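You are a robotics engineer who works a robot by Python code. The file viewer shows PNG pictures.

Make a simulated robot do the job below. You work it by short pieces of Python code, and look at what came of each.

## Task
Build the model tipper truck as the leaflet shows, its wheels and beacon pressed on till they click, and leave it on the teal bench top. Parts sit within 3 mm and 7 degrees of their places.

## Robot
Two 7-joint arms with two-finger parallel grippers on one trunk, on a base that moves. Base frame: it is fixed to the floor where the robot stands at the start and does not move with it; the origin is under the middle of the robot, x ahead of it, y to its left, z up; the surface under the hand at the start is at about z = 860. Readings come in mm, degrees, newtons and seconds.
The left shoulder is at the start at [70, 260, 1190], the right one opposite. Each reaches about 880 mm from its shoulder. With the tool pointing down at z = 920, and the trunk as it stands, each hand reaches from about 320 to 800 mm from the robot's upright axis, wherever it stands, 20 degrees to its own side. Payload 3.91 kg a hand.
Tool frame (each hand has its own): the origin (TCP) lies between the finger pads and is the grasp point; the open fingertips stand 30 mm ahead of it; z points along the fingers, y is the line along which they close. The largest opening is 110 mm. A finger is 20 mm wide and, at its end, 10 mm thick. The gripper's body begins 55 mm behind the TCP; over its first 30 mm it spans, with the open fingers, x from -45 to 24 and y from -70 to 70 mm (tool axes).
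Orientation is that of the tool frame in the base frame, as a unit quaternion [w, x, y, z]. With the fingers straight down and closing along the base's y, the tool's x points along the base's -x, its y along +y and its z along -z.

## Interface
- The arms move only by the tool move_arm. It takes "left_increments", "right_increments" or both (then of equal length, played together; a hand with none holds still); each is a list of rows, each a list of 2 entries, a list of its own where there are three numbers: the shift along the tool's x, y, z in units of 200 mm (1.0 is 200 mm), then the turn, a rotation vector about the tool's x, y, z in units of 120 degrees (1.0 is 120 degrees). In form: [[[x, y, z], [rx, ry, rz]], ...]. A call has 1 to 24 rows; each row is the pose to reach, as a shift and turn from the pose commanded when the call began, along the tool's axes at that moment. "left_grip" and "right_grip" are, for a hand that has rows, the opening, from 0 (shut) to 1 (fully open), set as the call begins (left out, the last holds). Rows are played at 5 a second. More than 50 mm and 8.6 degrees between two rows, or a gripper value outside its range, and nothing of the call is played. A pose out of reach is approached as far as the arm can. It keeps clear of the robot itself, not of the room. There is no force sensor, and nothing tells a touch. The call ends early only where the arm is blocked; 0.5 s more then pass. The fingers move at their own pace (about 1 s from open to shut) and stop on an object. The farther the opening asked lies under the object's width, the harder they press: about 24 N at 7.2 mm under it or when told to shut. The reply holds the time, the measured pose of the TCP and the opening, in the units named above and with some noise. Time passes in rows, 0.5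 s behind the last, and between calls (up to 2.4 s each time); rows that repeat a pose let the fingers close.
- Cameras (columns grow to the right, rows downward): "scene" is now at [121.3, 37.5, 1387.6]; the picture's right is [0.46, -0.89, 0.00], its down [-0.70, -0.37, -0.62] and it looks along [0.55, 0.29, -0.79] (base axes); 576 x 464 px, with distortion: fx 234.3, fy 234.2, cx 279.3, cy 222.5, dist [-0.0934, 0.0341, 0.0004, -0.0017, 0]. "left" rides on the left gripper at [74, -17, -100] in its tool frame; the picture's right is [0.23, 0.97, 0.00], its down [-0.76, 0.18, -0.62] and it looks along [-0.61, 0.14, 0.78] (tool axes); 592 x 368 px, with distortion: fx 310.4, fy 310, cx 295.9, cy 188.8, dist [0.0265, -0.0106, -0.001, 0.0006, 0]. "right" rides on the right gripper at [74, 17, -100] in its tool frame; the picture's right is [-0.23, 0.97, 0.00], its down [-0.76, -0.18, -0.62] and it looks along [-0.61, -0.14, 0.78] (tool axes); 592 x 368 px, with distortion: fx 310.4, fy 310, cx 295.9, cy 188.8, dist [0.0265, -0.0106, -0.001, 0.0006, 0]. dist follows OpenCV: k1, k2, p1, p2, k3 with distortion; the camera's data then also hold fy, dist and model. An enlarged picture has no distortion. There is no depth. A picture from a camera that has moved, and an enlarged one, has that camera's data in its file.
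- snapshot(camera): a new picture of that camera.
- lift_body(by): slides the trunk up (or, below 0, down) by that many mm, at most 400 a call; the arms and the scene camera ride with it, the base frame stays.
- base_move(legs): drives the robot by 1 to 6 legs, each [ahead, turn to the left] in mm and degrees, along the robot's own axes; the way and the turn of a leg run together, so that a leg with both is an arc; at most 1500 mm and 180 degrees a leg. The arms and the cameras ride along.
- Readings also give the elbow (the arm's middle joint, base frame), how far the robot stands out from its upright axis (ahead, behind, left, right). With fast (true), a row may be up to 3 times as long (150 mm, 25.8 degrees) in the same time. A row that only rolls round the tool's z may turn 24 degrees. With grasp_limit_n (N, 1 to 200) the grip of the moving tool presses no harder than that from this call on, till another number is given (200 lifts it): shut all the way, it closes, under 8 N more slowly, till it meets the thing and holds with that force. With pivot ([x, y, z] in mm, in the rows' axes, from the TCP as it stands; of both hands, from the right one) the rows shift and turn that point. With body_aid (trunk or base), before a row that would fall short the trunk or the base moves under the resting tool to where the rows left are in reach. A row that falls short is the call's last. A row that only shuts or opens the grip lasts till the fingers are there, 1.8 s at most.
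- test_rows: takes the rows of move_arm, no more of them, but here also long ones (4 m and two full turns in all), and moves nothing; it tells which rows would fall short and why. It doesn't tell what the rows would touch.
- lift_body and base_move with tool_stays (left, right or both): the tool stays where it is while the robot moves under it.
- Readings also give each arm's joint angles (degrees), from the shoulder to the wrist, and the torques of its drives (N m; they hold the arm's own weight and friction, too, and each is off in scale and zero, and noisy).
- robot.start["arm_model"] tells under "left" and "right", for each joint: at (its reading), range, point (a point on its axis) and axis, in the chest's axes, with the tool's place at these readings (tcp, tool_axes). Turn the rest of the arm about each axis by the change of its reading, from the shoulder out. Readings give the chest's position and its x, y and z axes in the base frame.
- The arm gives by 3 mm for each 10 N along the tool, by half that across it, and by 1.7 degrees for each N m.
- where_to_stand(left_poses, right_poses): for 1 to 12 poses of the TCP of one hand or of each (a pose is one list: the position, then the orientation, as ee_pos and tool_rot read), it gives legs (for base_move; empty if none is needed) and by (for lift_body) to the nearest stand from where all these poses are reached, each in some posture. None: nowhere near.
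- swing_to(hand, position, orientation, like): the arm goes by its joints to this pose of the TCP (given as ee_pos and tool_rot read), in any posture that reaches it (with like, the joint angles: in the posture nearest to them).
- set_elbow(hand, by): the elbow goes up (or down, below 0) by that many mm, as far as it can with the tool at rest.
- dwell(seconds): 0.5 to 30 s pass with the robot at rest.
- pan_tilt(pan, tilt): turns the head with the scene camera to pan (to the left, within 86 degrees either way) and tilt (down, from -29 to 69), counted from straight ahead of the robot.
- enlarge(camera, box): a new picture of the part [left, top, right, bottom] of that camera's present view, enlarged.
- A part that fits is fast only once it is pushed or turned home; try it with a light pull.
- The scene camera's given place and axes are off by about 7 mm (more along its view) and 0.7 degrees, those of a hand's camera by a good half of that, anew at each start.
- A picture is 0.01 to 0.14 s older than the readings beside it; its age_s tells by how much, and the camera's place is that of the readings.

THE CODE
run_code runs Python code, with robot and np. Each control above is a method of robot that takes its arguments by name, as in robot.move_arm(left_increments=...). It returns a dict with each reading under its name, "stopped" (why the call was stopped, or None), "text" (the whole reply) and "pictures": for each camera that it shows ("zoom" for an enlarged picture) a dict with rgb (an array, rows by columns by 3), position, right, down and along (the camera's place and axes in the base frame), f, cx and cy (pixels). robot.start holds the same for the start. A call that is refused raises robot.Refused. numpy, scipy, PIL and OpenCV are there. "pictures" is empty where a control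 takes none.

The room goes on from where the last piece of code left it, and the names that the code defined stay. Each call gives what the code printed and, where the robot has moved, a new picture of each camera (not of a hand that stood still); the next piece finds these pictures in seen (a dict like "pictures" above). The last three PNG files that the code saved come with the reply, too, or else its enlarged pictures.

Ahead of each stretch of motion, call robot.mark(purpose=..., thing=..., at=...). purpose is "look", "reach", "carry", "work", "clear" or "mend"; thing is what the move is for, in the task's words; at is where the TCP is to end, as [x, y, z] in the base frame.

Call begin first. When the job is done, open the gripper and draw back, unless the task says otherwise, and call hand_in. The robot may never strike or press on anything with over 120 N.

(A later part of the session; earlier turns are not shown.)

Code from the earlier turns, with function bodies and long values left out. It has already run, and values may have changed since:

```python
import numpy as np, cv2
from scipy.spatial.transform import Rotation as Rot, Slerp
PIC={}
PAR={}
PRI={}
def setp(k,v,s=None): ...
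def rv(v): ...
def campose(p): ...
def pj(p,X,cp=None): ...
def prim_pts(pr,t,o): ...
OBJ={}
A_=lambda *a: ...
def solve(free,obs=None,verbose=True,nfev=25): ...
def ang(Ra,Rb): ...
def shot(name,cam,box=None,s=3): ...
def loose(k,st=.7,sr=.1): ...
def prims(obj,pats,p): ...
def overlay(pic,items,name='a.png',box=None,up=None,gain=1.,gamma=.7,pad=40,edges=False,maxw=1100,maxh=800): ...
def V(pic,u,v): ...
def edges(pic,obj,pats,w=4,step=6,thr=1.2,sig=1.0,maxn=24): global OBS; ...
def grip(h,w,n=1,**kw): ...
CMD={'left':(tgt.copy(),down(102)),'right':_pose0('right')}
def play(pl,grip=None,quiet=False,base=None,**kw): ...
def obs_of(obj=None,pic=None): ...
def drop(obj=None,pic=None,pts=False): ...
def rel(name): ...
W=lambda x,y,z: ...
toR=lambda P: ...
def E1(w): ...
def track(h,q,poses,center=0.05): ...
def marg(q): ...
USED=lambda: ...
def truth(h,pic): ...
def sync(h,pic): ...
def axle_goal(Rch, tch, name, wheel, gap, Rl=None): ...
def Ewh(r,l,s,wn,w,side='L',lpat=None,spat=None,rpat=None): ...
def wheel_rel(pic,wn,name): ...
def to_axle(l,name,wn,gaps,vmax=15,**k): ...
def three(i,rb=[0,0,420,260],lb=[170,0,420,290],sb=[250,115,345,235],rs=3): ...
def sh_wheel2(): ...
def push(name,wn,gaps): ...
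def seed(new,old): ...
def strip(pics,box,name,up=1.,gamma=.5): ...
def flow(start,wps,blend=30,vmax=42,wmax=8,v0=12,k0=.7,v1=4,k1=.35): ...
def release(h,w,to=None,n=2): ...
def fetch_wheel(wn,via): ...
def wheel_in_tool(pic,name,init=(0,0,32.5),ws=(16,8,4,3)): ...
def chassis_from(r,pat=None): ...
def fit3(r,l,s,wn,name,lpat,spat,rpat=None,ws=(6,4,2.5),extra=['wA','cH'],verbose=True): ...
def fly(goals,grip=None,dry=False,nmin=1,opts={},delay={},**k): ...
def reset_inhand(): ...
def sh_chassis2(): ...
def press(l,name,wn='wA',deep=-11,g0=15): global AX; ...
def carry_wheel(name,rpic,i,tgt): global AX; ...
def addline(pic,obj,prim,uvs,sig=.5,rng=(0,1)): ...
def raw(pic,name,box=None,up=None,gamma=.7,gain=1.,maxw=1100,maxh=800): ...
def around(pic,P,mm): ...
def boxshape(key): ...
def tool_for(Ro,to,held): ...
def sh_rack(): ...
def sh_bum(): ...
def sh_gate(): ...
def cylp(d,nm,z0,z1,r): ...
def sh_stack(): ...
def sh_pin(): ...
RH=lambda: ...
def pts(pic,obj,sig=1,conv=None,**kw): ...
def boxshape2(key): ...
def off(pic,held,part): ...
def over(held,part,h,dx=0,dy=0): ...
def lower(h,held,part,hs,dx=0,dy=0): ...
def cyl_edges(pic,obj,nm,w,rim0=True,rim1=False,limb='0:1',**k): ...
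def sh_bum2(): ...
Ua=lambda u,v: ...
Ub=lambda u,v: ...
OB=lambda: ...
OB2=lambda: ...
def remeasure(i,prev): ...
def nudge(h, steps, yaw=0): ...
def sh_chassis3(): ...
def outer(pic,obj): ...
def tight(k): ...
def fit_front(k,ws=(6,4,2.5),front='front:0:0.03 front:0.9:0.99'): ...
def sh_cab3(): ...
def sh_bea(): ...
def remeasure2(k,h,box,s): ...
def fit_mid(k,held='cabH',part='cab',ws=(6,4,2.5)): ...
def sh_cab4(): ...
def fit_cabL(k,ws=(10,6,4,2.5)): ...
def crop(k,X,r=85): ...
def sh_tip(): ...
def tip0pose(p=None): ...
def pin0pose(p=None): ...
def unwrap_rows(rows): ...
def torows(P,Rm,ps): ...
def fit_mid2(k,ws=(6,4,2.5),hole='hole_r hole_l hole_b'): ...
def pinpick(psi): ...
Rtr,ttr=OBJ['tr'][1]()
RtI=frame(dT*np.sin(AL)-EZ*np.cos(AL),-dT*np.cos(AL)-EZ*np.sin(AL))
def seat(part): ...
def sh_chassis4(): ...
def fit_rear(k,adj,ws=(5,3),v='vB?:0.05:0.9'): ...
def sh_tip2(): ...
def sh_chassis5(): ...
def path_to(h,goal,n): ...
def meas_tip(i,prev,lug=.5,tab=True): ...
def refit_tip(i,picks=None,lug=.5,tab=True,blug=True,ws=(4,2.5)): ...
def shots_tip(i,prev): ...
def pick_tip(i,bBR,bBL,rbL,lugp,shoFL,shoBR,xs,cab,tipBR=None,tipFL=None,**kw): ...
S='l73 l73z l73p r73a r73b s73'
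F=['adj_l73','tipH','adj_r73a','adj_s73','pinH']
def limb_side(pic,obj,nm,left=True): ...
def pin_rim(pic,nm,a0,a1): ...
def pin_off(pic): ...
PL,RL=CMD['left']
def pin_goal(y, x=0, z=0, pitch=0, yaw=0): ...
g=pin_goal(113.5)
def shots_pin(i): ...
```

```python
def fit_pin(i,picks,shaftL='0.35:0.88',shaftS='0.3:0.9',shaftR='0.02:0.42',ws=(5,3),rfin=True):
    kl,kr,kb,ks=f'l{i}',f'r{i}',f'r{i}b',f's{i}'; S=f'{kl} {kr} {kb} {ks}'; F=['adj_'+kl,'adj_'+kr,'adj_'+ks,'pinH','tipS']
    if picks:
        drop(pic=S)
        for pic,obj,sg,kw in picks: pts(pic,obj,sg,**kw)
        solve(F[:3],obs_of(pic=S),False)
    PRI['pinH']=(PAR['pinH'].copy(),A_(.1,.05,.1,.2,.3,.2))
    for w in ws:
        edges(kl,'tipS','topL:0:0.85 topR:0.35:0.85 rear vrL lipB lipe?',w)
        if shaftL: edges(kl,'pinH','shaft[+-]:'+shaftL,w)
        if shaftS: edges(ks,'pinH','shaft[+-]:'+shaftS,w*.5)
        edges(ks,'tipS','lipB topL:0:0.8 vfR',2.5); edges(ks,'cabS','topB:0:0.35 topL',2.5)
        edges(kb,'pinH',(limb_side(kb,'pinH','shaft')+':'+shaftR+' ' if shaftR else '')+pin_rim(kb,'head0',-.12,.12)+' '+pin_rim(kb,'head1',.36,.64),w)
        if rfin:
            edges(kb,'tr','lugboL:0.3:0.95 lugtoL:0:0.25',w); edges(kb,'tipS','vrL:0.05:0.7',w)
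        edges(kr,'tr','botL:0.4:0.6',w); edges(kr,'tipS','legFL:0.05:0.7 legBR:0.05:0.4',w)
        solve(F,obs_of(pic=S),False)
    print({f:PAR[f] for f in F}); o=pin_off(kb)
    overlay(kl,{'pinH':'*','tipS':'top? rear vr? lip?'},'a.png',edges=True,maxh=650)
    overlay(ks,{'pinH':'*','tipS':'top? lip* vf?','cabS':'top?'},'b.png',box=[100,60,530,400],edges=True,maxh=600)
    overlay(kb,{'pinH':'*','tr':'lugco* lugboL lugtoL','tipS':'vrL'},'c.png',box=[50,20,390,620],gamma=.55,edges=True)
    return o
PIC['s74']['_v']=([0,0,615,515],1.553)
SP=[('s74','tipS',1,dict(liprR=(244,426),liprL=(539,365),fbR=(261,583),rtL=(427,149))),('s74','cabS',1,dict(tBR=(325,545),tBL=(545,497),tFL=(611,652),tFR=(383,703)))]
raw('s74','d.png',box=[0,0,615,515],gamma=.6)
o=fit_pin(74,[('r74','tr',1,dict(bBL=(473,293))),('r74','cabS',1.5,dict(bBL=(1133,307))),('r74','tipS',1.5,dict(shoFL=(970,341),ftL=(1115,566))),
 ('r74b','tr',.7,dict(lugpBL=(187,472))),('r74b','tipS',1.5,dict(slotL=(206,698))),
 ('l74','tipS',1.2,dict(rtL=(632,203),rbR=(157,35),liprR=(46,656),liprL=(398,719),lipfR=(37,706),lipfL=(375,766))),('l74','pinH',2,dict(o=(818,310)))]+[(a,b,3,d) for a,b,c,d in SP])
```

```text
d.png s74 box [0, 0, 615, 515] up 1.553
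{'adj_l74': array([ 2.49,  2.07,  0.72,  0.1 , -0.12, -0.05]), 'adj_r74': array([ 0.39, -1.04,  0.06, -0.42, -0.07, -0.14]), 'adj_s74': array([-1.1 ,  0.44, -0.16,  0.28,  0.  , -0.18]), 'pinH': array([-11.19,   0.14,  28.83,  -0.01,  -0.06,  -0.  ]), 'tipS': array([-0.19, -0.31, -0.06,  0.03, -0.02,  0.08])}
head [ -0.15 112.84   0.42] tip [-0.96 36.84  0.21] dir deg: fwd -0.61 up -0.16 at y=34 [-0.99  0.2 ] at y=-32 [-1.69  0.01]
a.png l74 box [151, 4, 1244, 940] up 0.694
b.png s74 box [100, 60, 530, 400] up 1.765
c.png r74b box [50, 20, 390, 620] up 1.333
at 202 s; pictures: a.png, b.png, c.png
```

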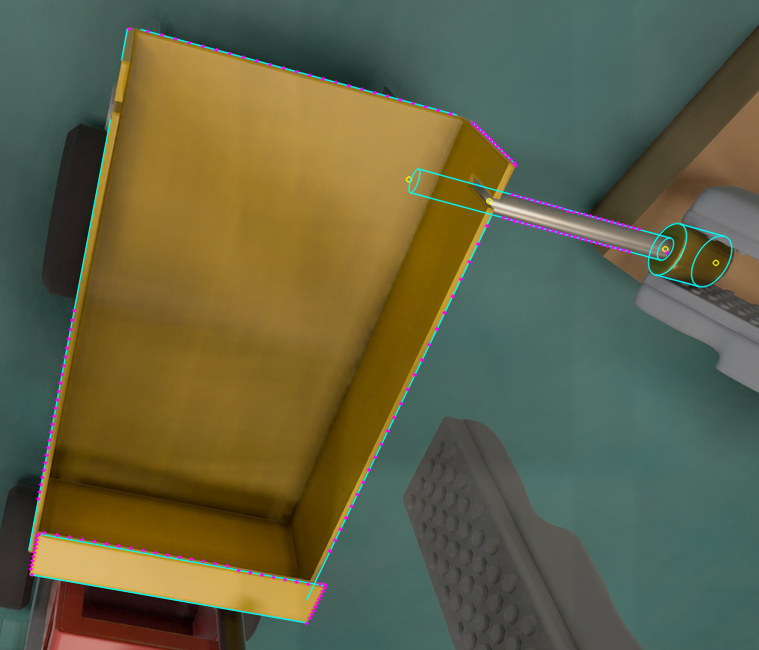

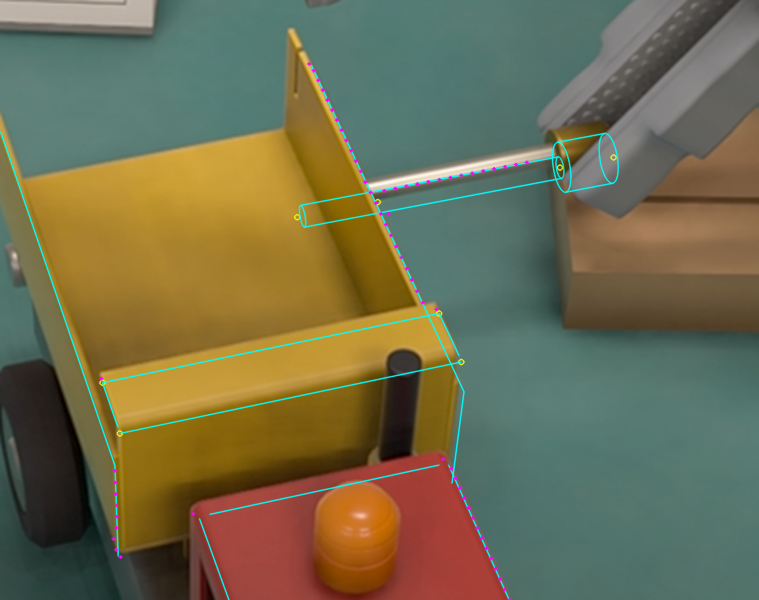

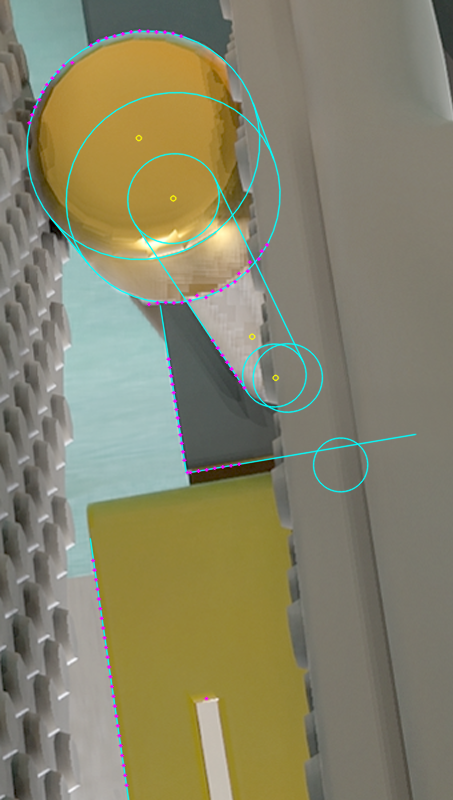

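```python
drop(pic='s74')
pts('s74','tipS',.7,liprR=(102,372),liprL=(435,304),rtL=(292,30),fbR=(120,550)); pts('s74','cabS',.7,tBR=(193,505),tBL=(443,452)); pts('s74','pinH',1,o=(558,151))
solve(['adj_s74'],obs_of(pic='s74'))
o=fit_pin(74,None,shaftS='0.32:0.9')
```

```text
adj_s74 [ 0.4   0.61 -4.65  0.02 -0.1   0.1 ] +- [0.99 0.96 1.35 0.1  0.1  0.11]
med px {'s74': 0.76}
{'adj_l74': array([ 2.65,  2.27,  1.03,  0.14, -0.08, -0.2 ]), 'adj_r74': array([-0.43, -0.43,  0.2 , -0.28,  0.13, -0.14]), 'adj_s74': array([-0.54,  2.1 , -5.05,  0.13,  0.02, -0.03]), 'pinH': array([-11.17,   0.13,  28.81,   0.  ,  -0.04,   0.01]), 'tipS': array([-0.11, -0.19, -0.2 ,  0.02,  0.07,  0.26])}
head [ -0.45 112.77   0.57] tip [-1.   36.78  0.19] dir deg: fwd -0.42 up -0.28 at y=34 [-1.02  0.18] at y=-32 [-1.5  -0.15]
a.png l74 box [152, 4, 1245, 940] up 0.694
b.png s74 box [100, 60, 530, 400] up 1.765
c.png r74b box [50, 20, 390, 620] up 1.333
at 202 s; pictures: a.png, b.png, c.png
```

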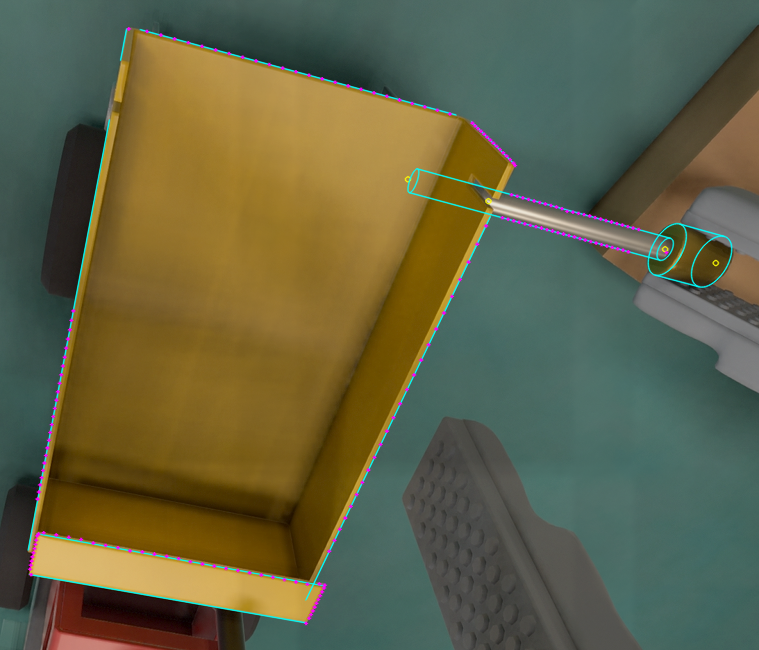

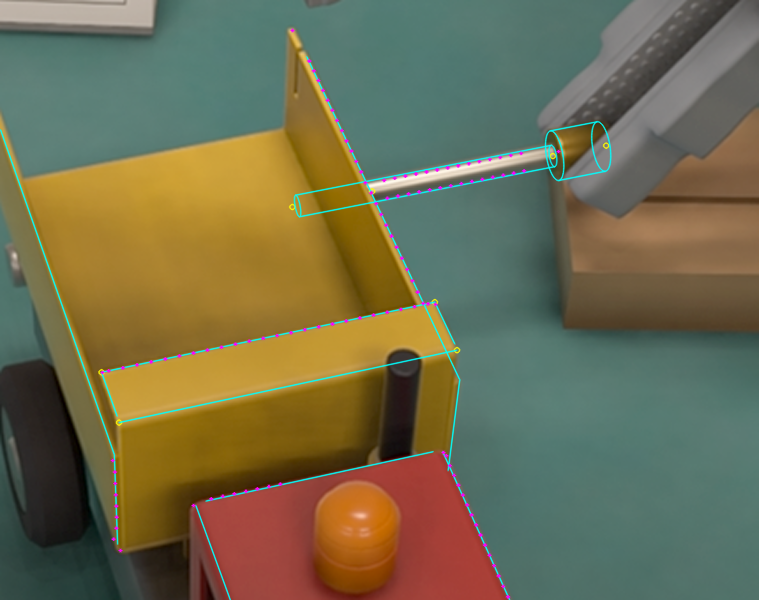

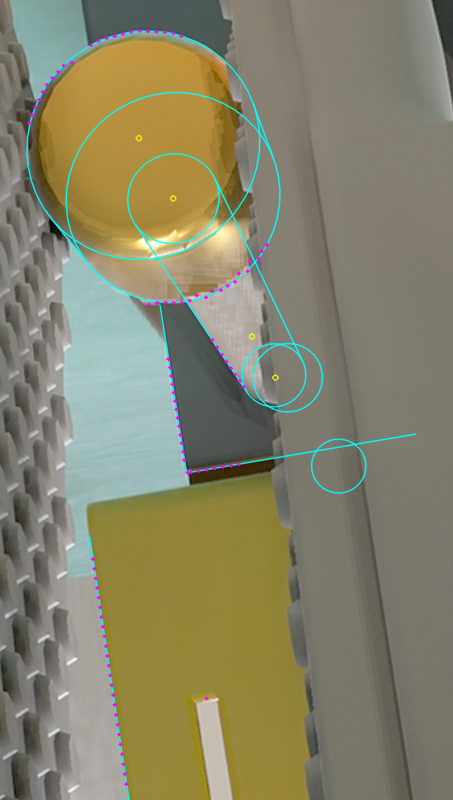

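```python
sync('right','r74')
robot.mark(purpose='work',thing='hinge pin',at=[float(x) for x in pin_goal(34.6)[0]])
ys=[112.5,112,111.2,110.2,109,107.8,106.4,105,103.5]
g=[pin_goal(y,-0.05,0) for y in ys]
play({'right':g,'left':[CMD['left']]*len(g)},{'left':24},base=dict(CMD))
shots_pin(75)
def pv(i):
    overlay(f'l{i}',{'pinH':'head* shaft*','tipS':'top? rear vr? lip?'},'a.png',box=[130,0,1300,950],maxh=700)
    overlay(f's{i}',{'pinH':'head* shaft*','tipS':'top? lip* vf?','cabS':'top?'},'b.png',box=[100,60,530,400],maxh=600)
    overlay(f'r{i}b',{'pinH':'head* shaft*','tr':'lugco* lugboL lugtoL','tipS':'vrL'},'c.png',box=[50,20,390,620],gamma=.55)
pv(75)
```

```text
r74 true-cmd [-0.26  0.8   0.66] [ 0.02 -0.49 -0.39] true-ee [-0.13 -0.26 -0.59]
right [680.6 244.3 930.9] z [-0.303, 0.558, -0.773] psi -61.6 w 12.6 q [89, 15, -99, 48, -68, 43, 23] el [534, -8, 1179]
left [ 587.3  369.9 1042.9] z [-0.003, -0.005, -1.0] psi 28.6 w 23.9 q [117, -4, -118, 72, -70, 34, 0] el [382, 509, 1344]
  miss right [-0.42  0.61  0.79] [-0.53 -0.2   0.07] tq [25.46, 0.51, 10.56, -1.94, 0.35, 0.49, 0.12]
  miss left [0.73 0.24 0.21] [-0.23 -0.04 -0.09] tq [22.96, 3.04, 5.35, -3.64, 0.03, -0.01, -0.02]
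a.png l75 box [130, 0, 1300, 950] up 0.737
b.png s75 box [100, 60, 530, 400] up 1.765
c.png r75b box [50, 20, 390, 620] up 1.333
at 204 s; pictures: scene, right, left, a.png, b.png, c.png
```

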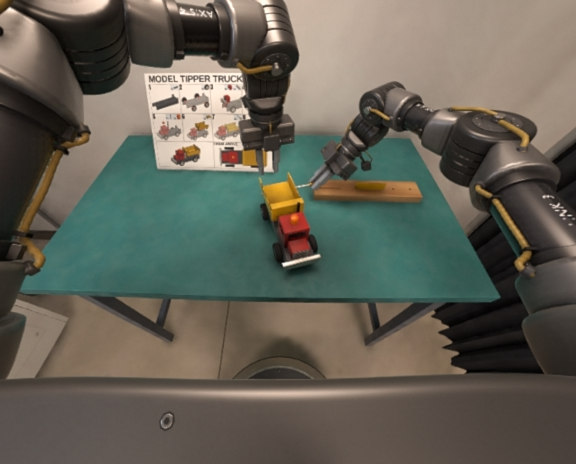

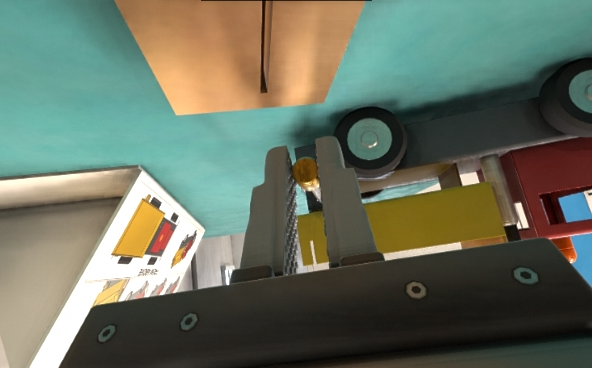

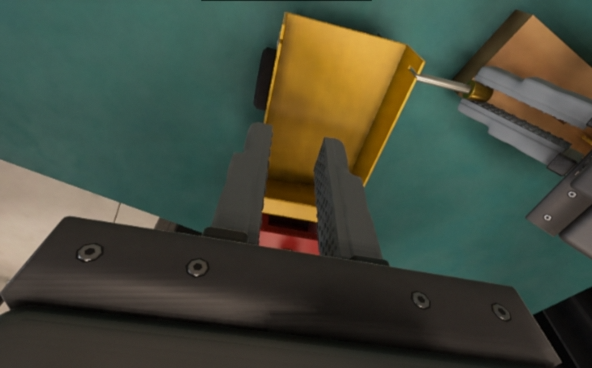

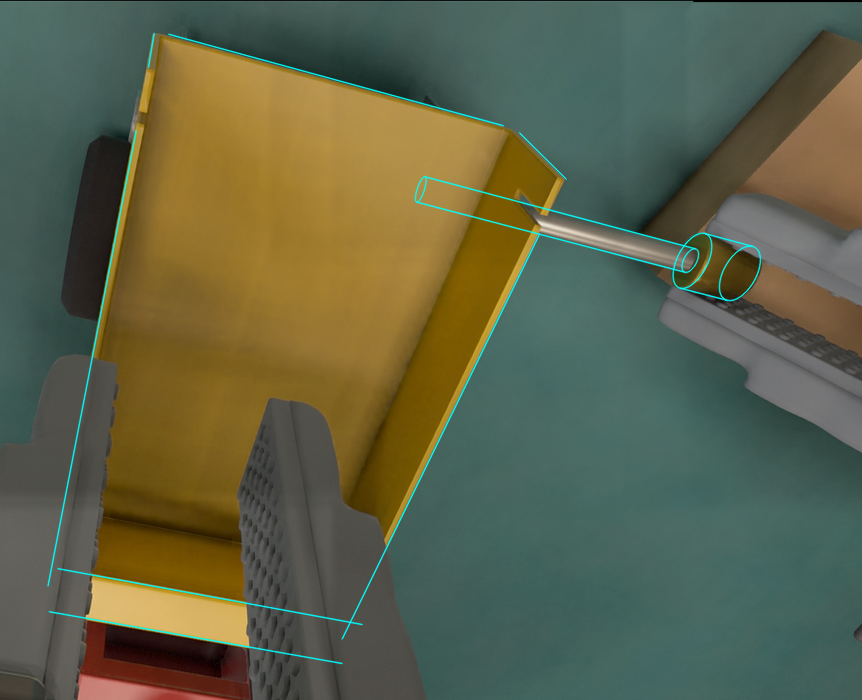

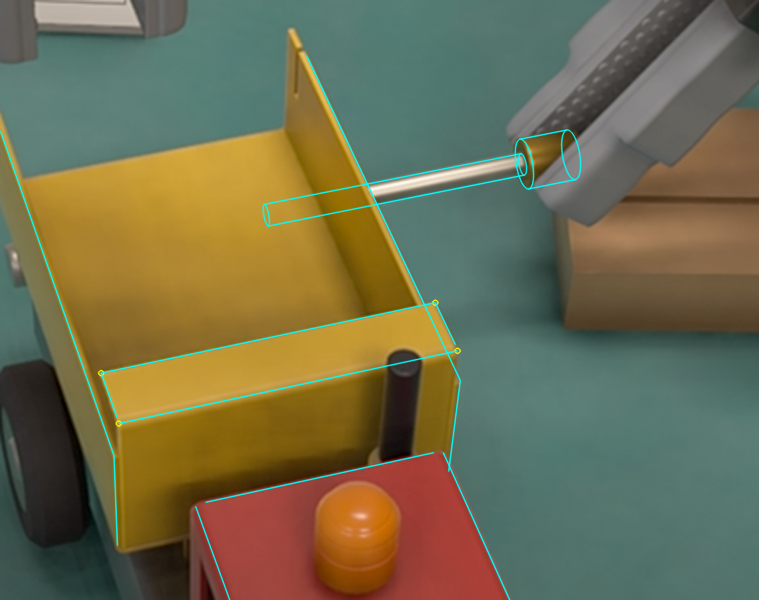

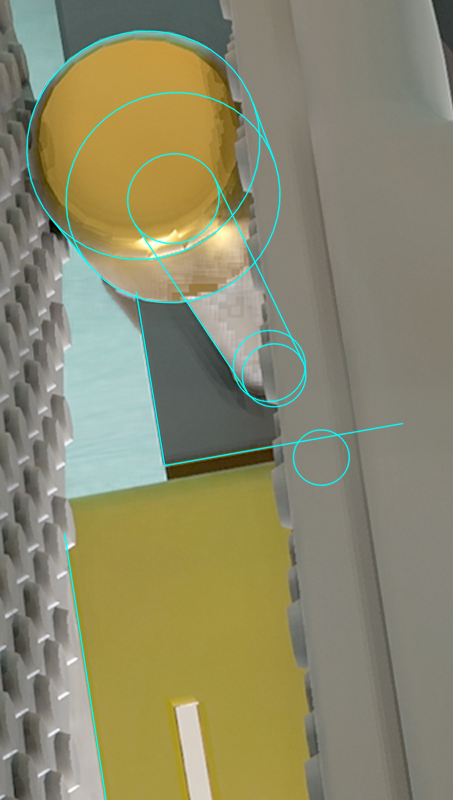

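```python
def fit_pin2(i,shaftL,shaftS,shaftR,ws=(7,4,3),rfin='lugboL:0.3:0.95 lugtoL:0:0.25',vr=None):
    kl,kr,kb,ks=f'l{i}',f'r{i}',f'r{i}b',f's{i}'; S=f'{kl} {kr} {kb} {ks}'; F=['adj_'+kl,'adj_'+kr,'adj_'+ks,'pinH']
    PRI['pinH']=(PAR['pinH'].copy(),A_(.1,.05,.1,.2,.4,.2))
    for w in ws:
        edges(kl,'tipS','topL:0:0.6 topR:0.05:0.35 rear vrL lipB:0.2:0.55',min(w,5))
        if shaftL: edges(kl,'pinH','shaft[+-]:'+shaftL,w)
        if shaftS: edges(ks,'pinH','shaft[+-]:'+shaftS,w*.5)
        edges(ks,'tipS','lipB topL:0:0.8 vfR irear:0.05:0.85',2.5); edges(ks,'cabS','topB:0:0.35 topL',2.5)
        edges(kb,'pinH',(limb_side(kb,'pinH','shaft')+':'+shaftR+' ' if shaftR else '')+pin_rim(kb,'head0',-.12,.12)+' '+pin_rim(kb,'head1',.36,.64),min(w,4))
        if rfin: edges(kb,'tr',rfin,w)
        if vr: edges(kb,'tipS',vr,w)
        edges(kr,'tr','botL:0.4:0.6',w); edges(kr,'tipS','legFL:0.05:0.7 legBR:0.05:0.4',w)
        solve(F,obs_of(pic=S),False)
    print({f:PAR[f].round(2).tolist() for f in F}); return pin_off(kb)
o=fit_pin2(75,'0.45:0.88','0.45:0.9','0.12:0.42')
sync('right','r75')
ys=[100.5,97,92.5,87.5,82,76.5,71,66,61.5,57.5,54.5,52,50.5,49.5]
g=[pin_goal(y,-0.05,0) for y in ys]
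play({'right':g},base=dict(CMD))
shots_pin(76); pv(76)
```

```text
{'adj_l75': [5.09, 2.05, -0.1, 0.01, -0.64, -0.59], 'adj_r75': [0.51, -0.4, 1.82, -0.42, 0.11, -0.17], 'adj_s75': [-1.0, 1.23, -4.22, 0.05, 0.09, -0.07], 'pinH': [-11.18, 0.13, 28.81, -0.01, -0.14, -0.01]}
head [  0.02 103.54  -0.08] tip [ 0.13 27.54 -0.04] dir deg: fwd 0.08 up 0.03 at y=34 [ 0.12 -0.05] at y=-32 [ 0.21 -0.01]
r75 true-cmd [-0.01 -0.04 -0.06] [-0.08  0.01  0.06] true-ee [ 0.41 -0.65 -0.85]
right [655.3 292.9 931.9] z [-0.306, 0.557, -0.772] psi -61.7 w 12.6 q [88, 14, -95, 54, -65, 36, 31] el [530, 3, 1177]
  miss right [-0.05  1.68  1.75] [-0.48 -0.01  0.15] tq [26.18, -0.14, 10.57, -2.66, 0.61, 0.61, 0.18]
a.png l76 box [130, 0, 1300, 950] up 0.737
b.png s76 box [100, 60, 530, 400] up 1.765
c.png r76b box [50, 20, 390, 620] up 1.333
at 207 s; pictures: scene, right, a.png, b.png, c.png
```

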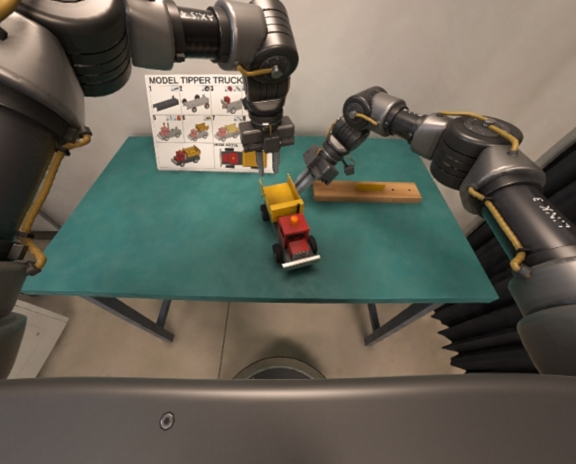

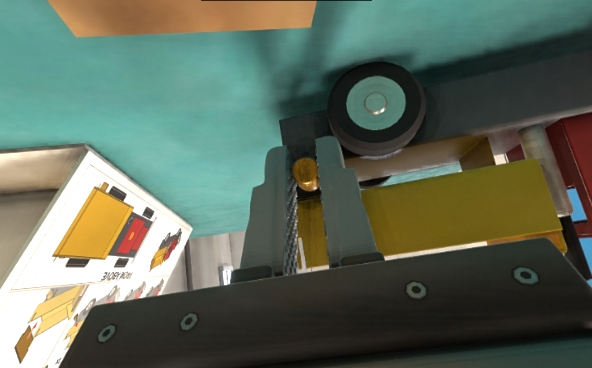

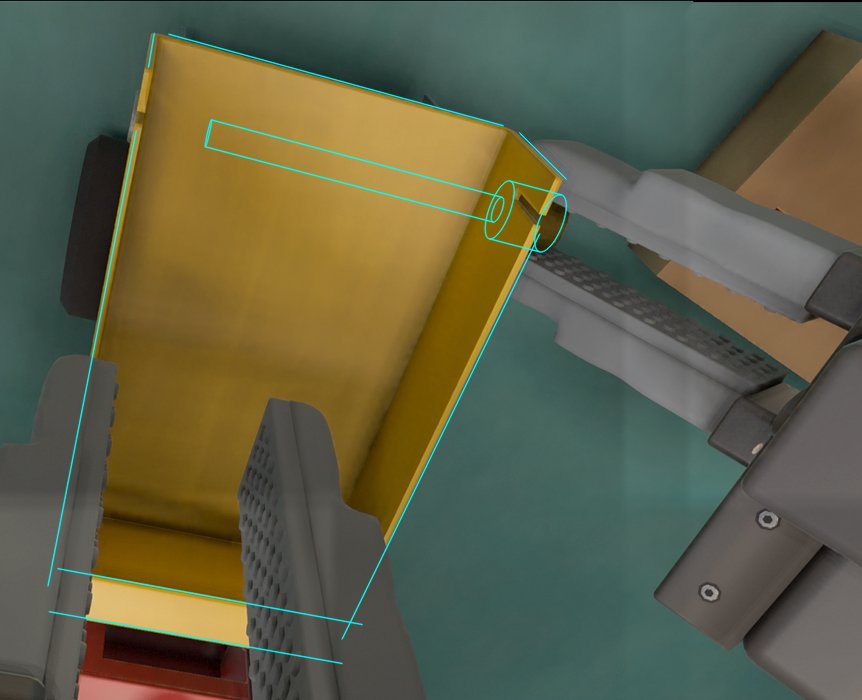

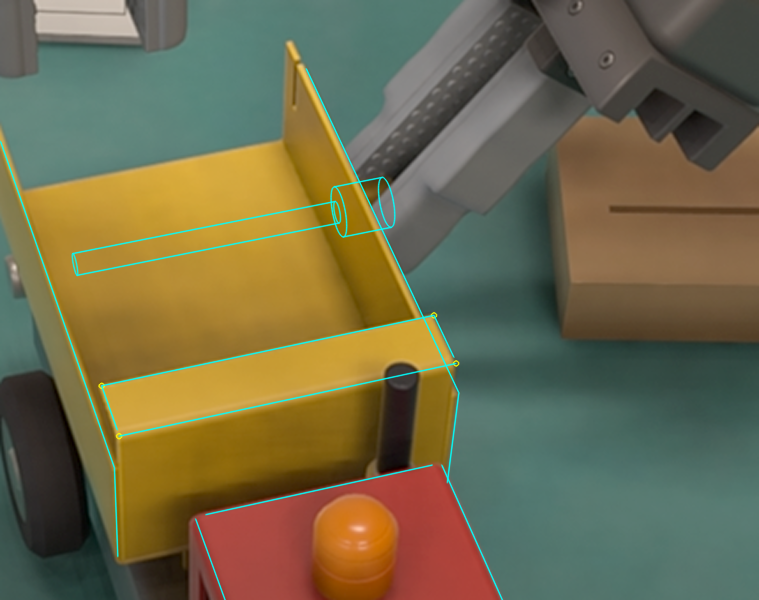

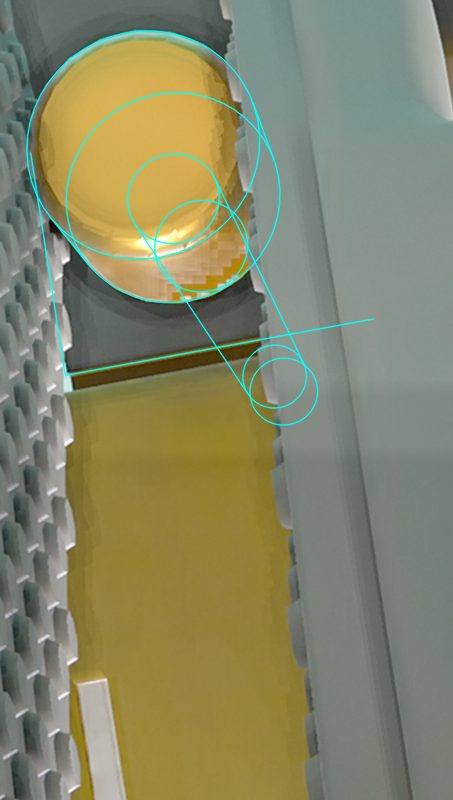

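```python
kr,kb='r76','r76b'; drop(pic='r76 r76b')
pts(kb,'tr',.7,lugpBL=(69,374)); pts(kb,'tipS',1.5,slotL=(93,681))
S=f'{kr} {kb}'; F=['adj_'+kr,'pinH']; PRI['pinH']=(PAR['pinH'].copy(),A_(.1,.05,.1,.2,.4,.2)); PRI['adj_r76']=(A_(0,0,0,-.4,.1,-.15),A_(4,4,4,.15,.15,.3))
solve(['adj_'+kr],obs_of(pic=S),False)
for w in (7,4,3):
    edges(kb,'pinH',pin_rim(kb,'head0',-.12,.12)+' '+pin_rim(kb,'head1',.36,.64),min(w,4)); edges(kb,'tr','lugtoL:0.05:0.55',w)
    edges(kr,'tr','botL:0.4:0.6 botL:0.005:0.06 vBL:0.6:0.98',w); edges(kr,'tipS','legFL:0.05:0.6 legBR:0.05:0.3 vfL:0.05:0.8',w)
    solve(F,obs_of(pic=S),w==3)
pin_off(kb)
overlay('r76',{'pinH':'head*','tr':'lugtoL botL vBL','tipS':'legFL legBR vrL vfL topL','cabS':'vBL'},'a.png',gamma=.55,box=[400,0,1746,809],maxw=1300,edges=True)
a,b=PIC['l75']['rgb'].astype(float),PIC['l76']['rgb'].astype(float)
print(cv2.phaseCorrelate(a[20:500,300:800].mean(2),b[20:500,300:800].mean(2)))
```

```text
adj_r76 [-0.26 -1.95 -1.61 -0.49  0.23  0.22] +- [0.41 0.45 0.23 0.14 0.12 0.03]
pinH [-11.19   0.14  28.79  -0.01  -0.28  -0.01] +- [0.06 0.03 0.08 0.18 0.18 0.18]
med px {'r76b': 0.21, 'r76': 0.22}
head [ 0.41 52.42  0.38] tip [  0.68 -23.57   0.9 ] dir deg: fwd 0.21 up 0.39 at y=34 [0.48 0.51] at y=-32 [0.71 0.95]
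a.png r76 box [400, 0, 1746, 809] up 0.966
((-1.5847968331136428, -0.20121110323694325), 0.761237864009704)
at 207 s; pictures: a.png
```

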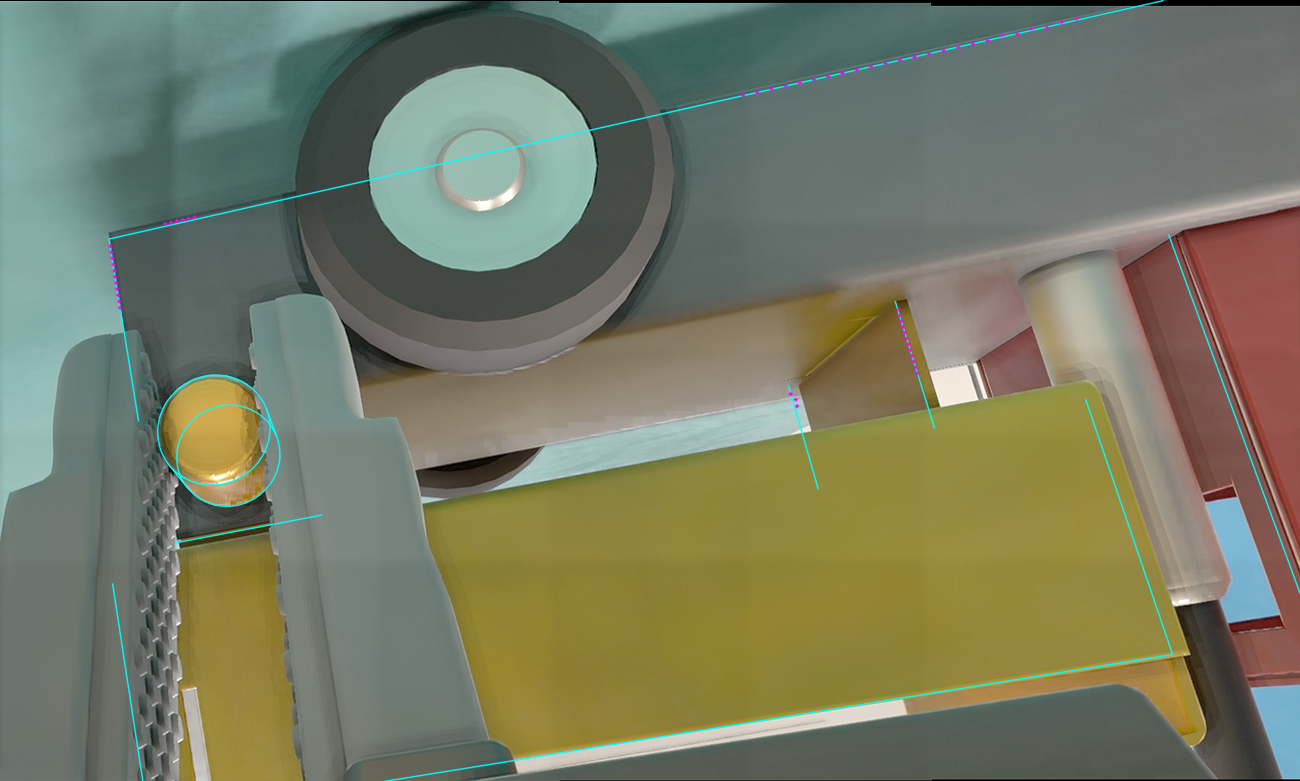

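```python
drop('tr tipS',kr); PAR['pinH'][:]=[-11.18,0.13,28.81,0,-0.1,0]; PRI['pinH']=(PAR['pinH'].copy(),A_(.1,.05,.1,.2,.2,.2))
pts(kr,'tr',.7,bBL=(109,233)); pts(kr,'tipS',.7,shoFL=(905,299),shoBR=(798,380),ftL=(1189,655)); pts(kr,'cabS',1,bBL=(1183,230))
solve(F,obs_of(pic=S),False)
for w in (3,2.5):
    edges(kb,'tr','lugtoL:0.05:0.55',w); edges(kr,'tr','botL:0.4:0.6 botL:0.005:0.06 vBL:0.6:0.98',w); edges(kr,'tipS','legFL:0.05:0.6 legBR:0.05:0.3 vfL:0.05:0.8',w)
    solve(F,obs_of(pic=S),w<3)
pin_off(kb)
overlay('r76',{'pinH':'head*','tr':'lugtoL botL vBL','tipS':'legFL legBR vrL vfL topL','cabS':'vBL'},'a.png',gamma=.55,box=[400,0,1746,809],maxw=1300,edges=True)
```

```text
adj_r76 [ 1.02 -1.97  0.28 -0.52 -0.17  0.18] +- [0.24 0.22 0.1  0.07 0.07 0.02]
pinH [-11.18   0.14  28.79  -0.    -0.21  -0.01] +- [0.06 0.03 0.08 0.18 0.14 0.18]
med px {'r76b': 0.16, 'r76': 0.41}
head [ 0.26 50.52  0.02] tip [  0.01 -25.48   0.38] dir deg: fwd -0.19 up 0.27 at y=34 [0.21 0.1 ] at y=-32 [-0.02  0.41]
a.png r76 box [400, 0, 1746, 809] up 0.966
at 207 s; pictures: a.png
```

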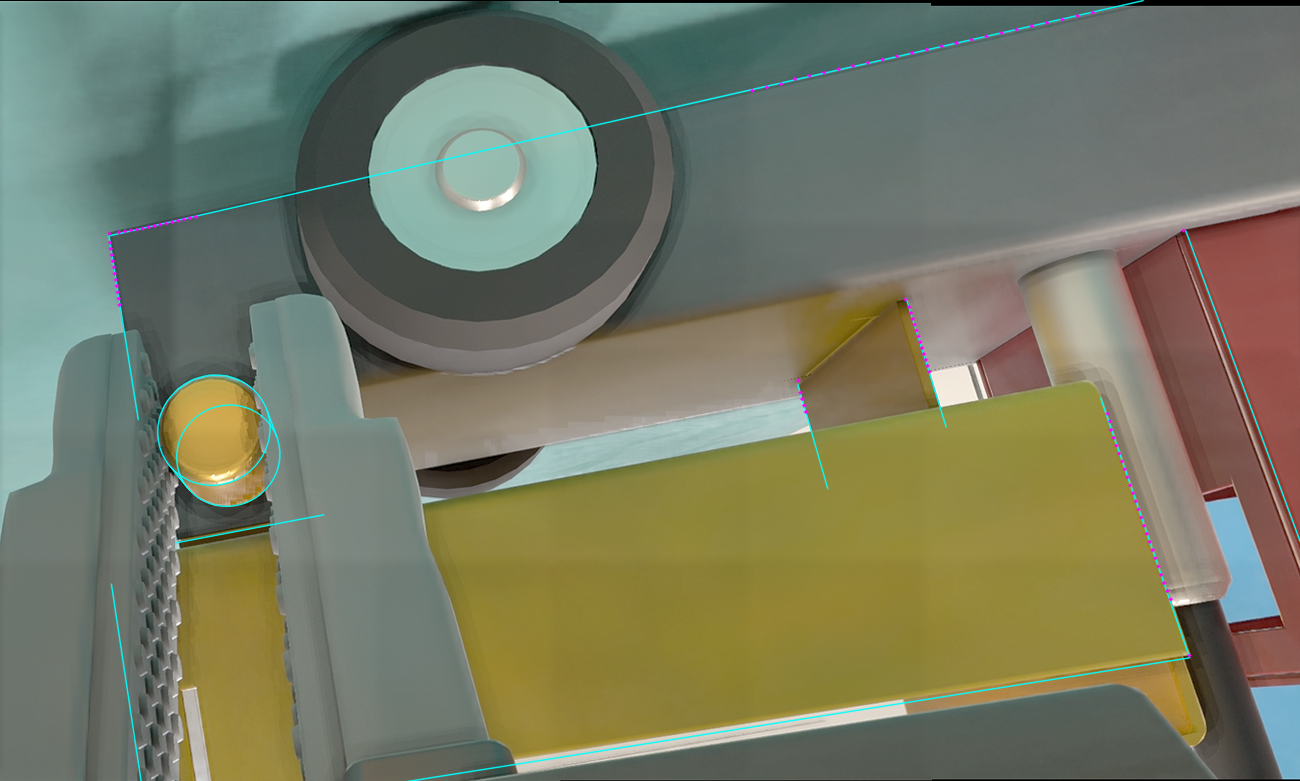

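```python
sync('right','r76')
ys=[49.5,48.2,46.8,45.4,44,42.6,41.2,39.8]
g=[pin_goal(y,0.05,0,pitch=0.05) for y in ys]
play({'right':g},base=dict(CMD))
shots_pin(77)
a,b=PIC['l76']['rgb'].astype(float),PIC['l77']['rgb'].astype(float)
print(cv2.phaseCorrelate(a[20:500,300:800].mean(2),b[20:500,300:800].mean(2)))
overlay('r77',{'pinH':'head*','tr':'lugtoL botL vBL','tipS':'legFL legBR vrL vfL topL','cabS':'vBL'},'a.png',gamma=.55,box=[400,0,1746,809],maxw=1300)
raw('l77','b.png',box=[130,0,1300,950],gamma=.7)
```

```text
r76 true-cmd [ 0.23 -1.08 -0.09] [ 0.02  0.38 -0.19] true-ee [ 0.27 -2.77 -1.83]
right [649.  300.7 928.9] z [-0.305, 0.559, -0.771] psi -61.7 w 12.6 q [87, 13, -94, 55, -65, 35, 32] el [531, 4, 1171]
  miss right [-1.64  0.98 -1.24] [-0.35 -0.02  0.05] tq [25.68, -0.26, 10.71, -1.72, 0.44, 0.52, 0.13]
((0.5593369733691418, -0.06726687230511175), 0.81673448122749)
a.png r77 box [400, 0, 1746, 809] up 0.966
b.png l77 box [130, 0, 1300, 950] up 0.842
at 209 s; pictures: scene, right, a.png, b.png
```

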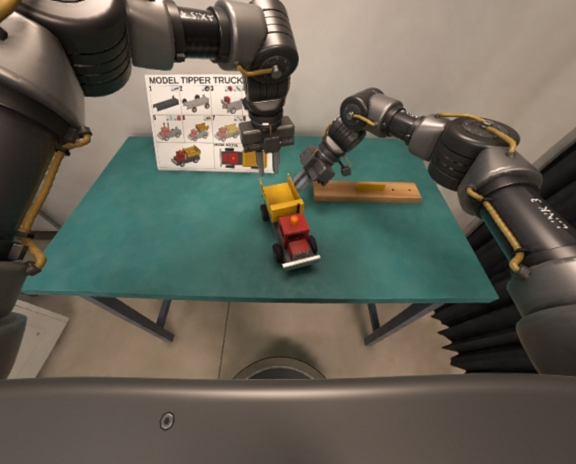

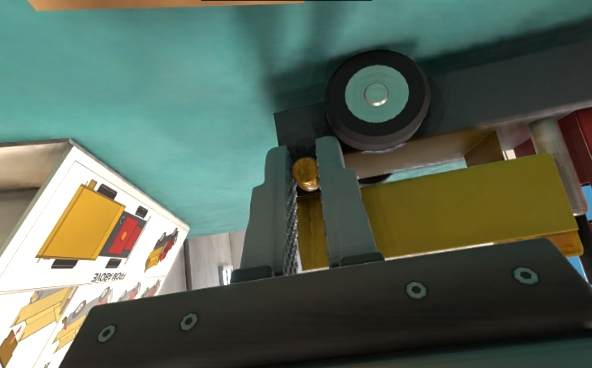

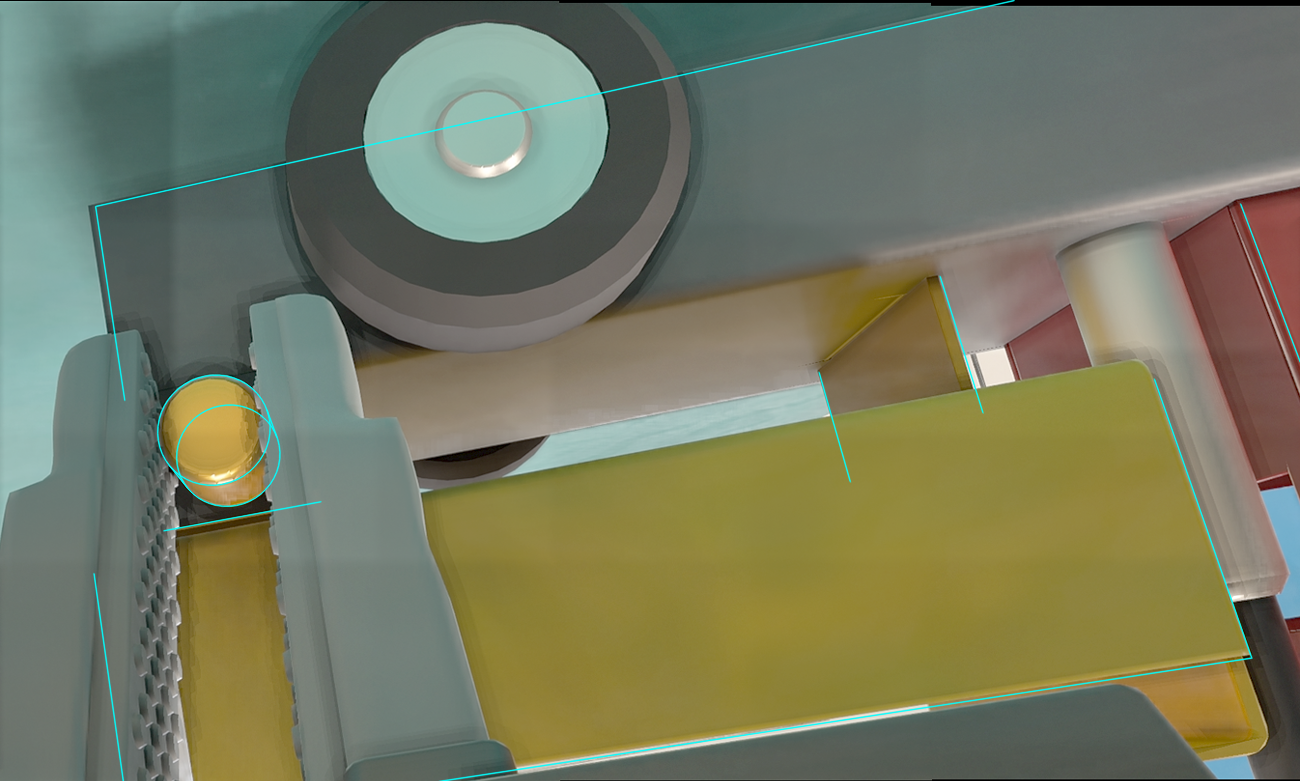

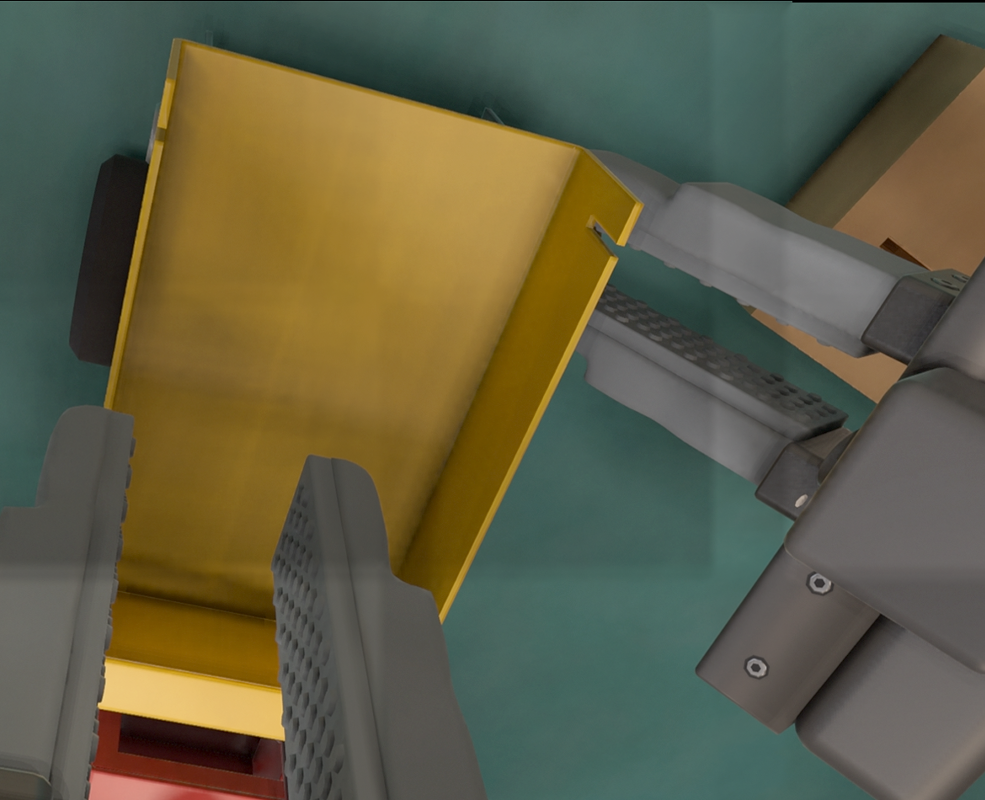

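```python
ys=[38.4,37,35.8,34.9,34.2]
g=[pin_goal(y,0.05,0,pitch=0.05) for y in ys]
play({'right':g},base=dict(CMD))
shots_pin(78)
a,b=PIC['l77']['rgb'].astype(float),PIC['l78']['rgb'].astype(float)
print(cv2.phaseCorrelate(a[20:500,300:800].mean(2),b[20:500,300:800].mean(2)))
overlay('r78',{'pinH':'head*','tr':'lugtoL botL vBL','tipS':'legFL legBR vrL vfL topL','cabS':'vBL'},'a.png',gamma=.55,box=[400,0,1746,809],maxw=1300)
raw('r78b','b.png',box=[50,20,390,400],gamma=.5)
raw('s78','c.png',gamma=.7)
```

```text
right [648.3 306.2 930.9] z [-0.306, 0.557, -0.772] psi -61.7 w 12.6 q [87, 13, -93, 55, -65, 35, 33] el [530, 8, 1170]
  miss right [0.32 1.55 0.76] [-0.44  0.03  0.09] tq [25.71, -0.68, 11.75, -1.59, 0.47, 0.61, 0.13]
((-9.042872883498717, 0.15496711684463094), 0.1973149974545862)
a.png r78 box [400, 0, 1746, 809] up 0.966
b.png r78b box [50, 20, 390, 400] up 2.105
c.png s78 box [0, 0, 615, 515] up 1.553
at 210 s; pictures: scene, right, a.png, b.png, c.png
```

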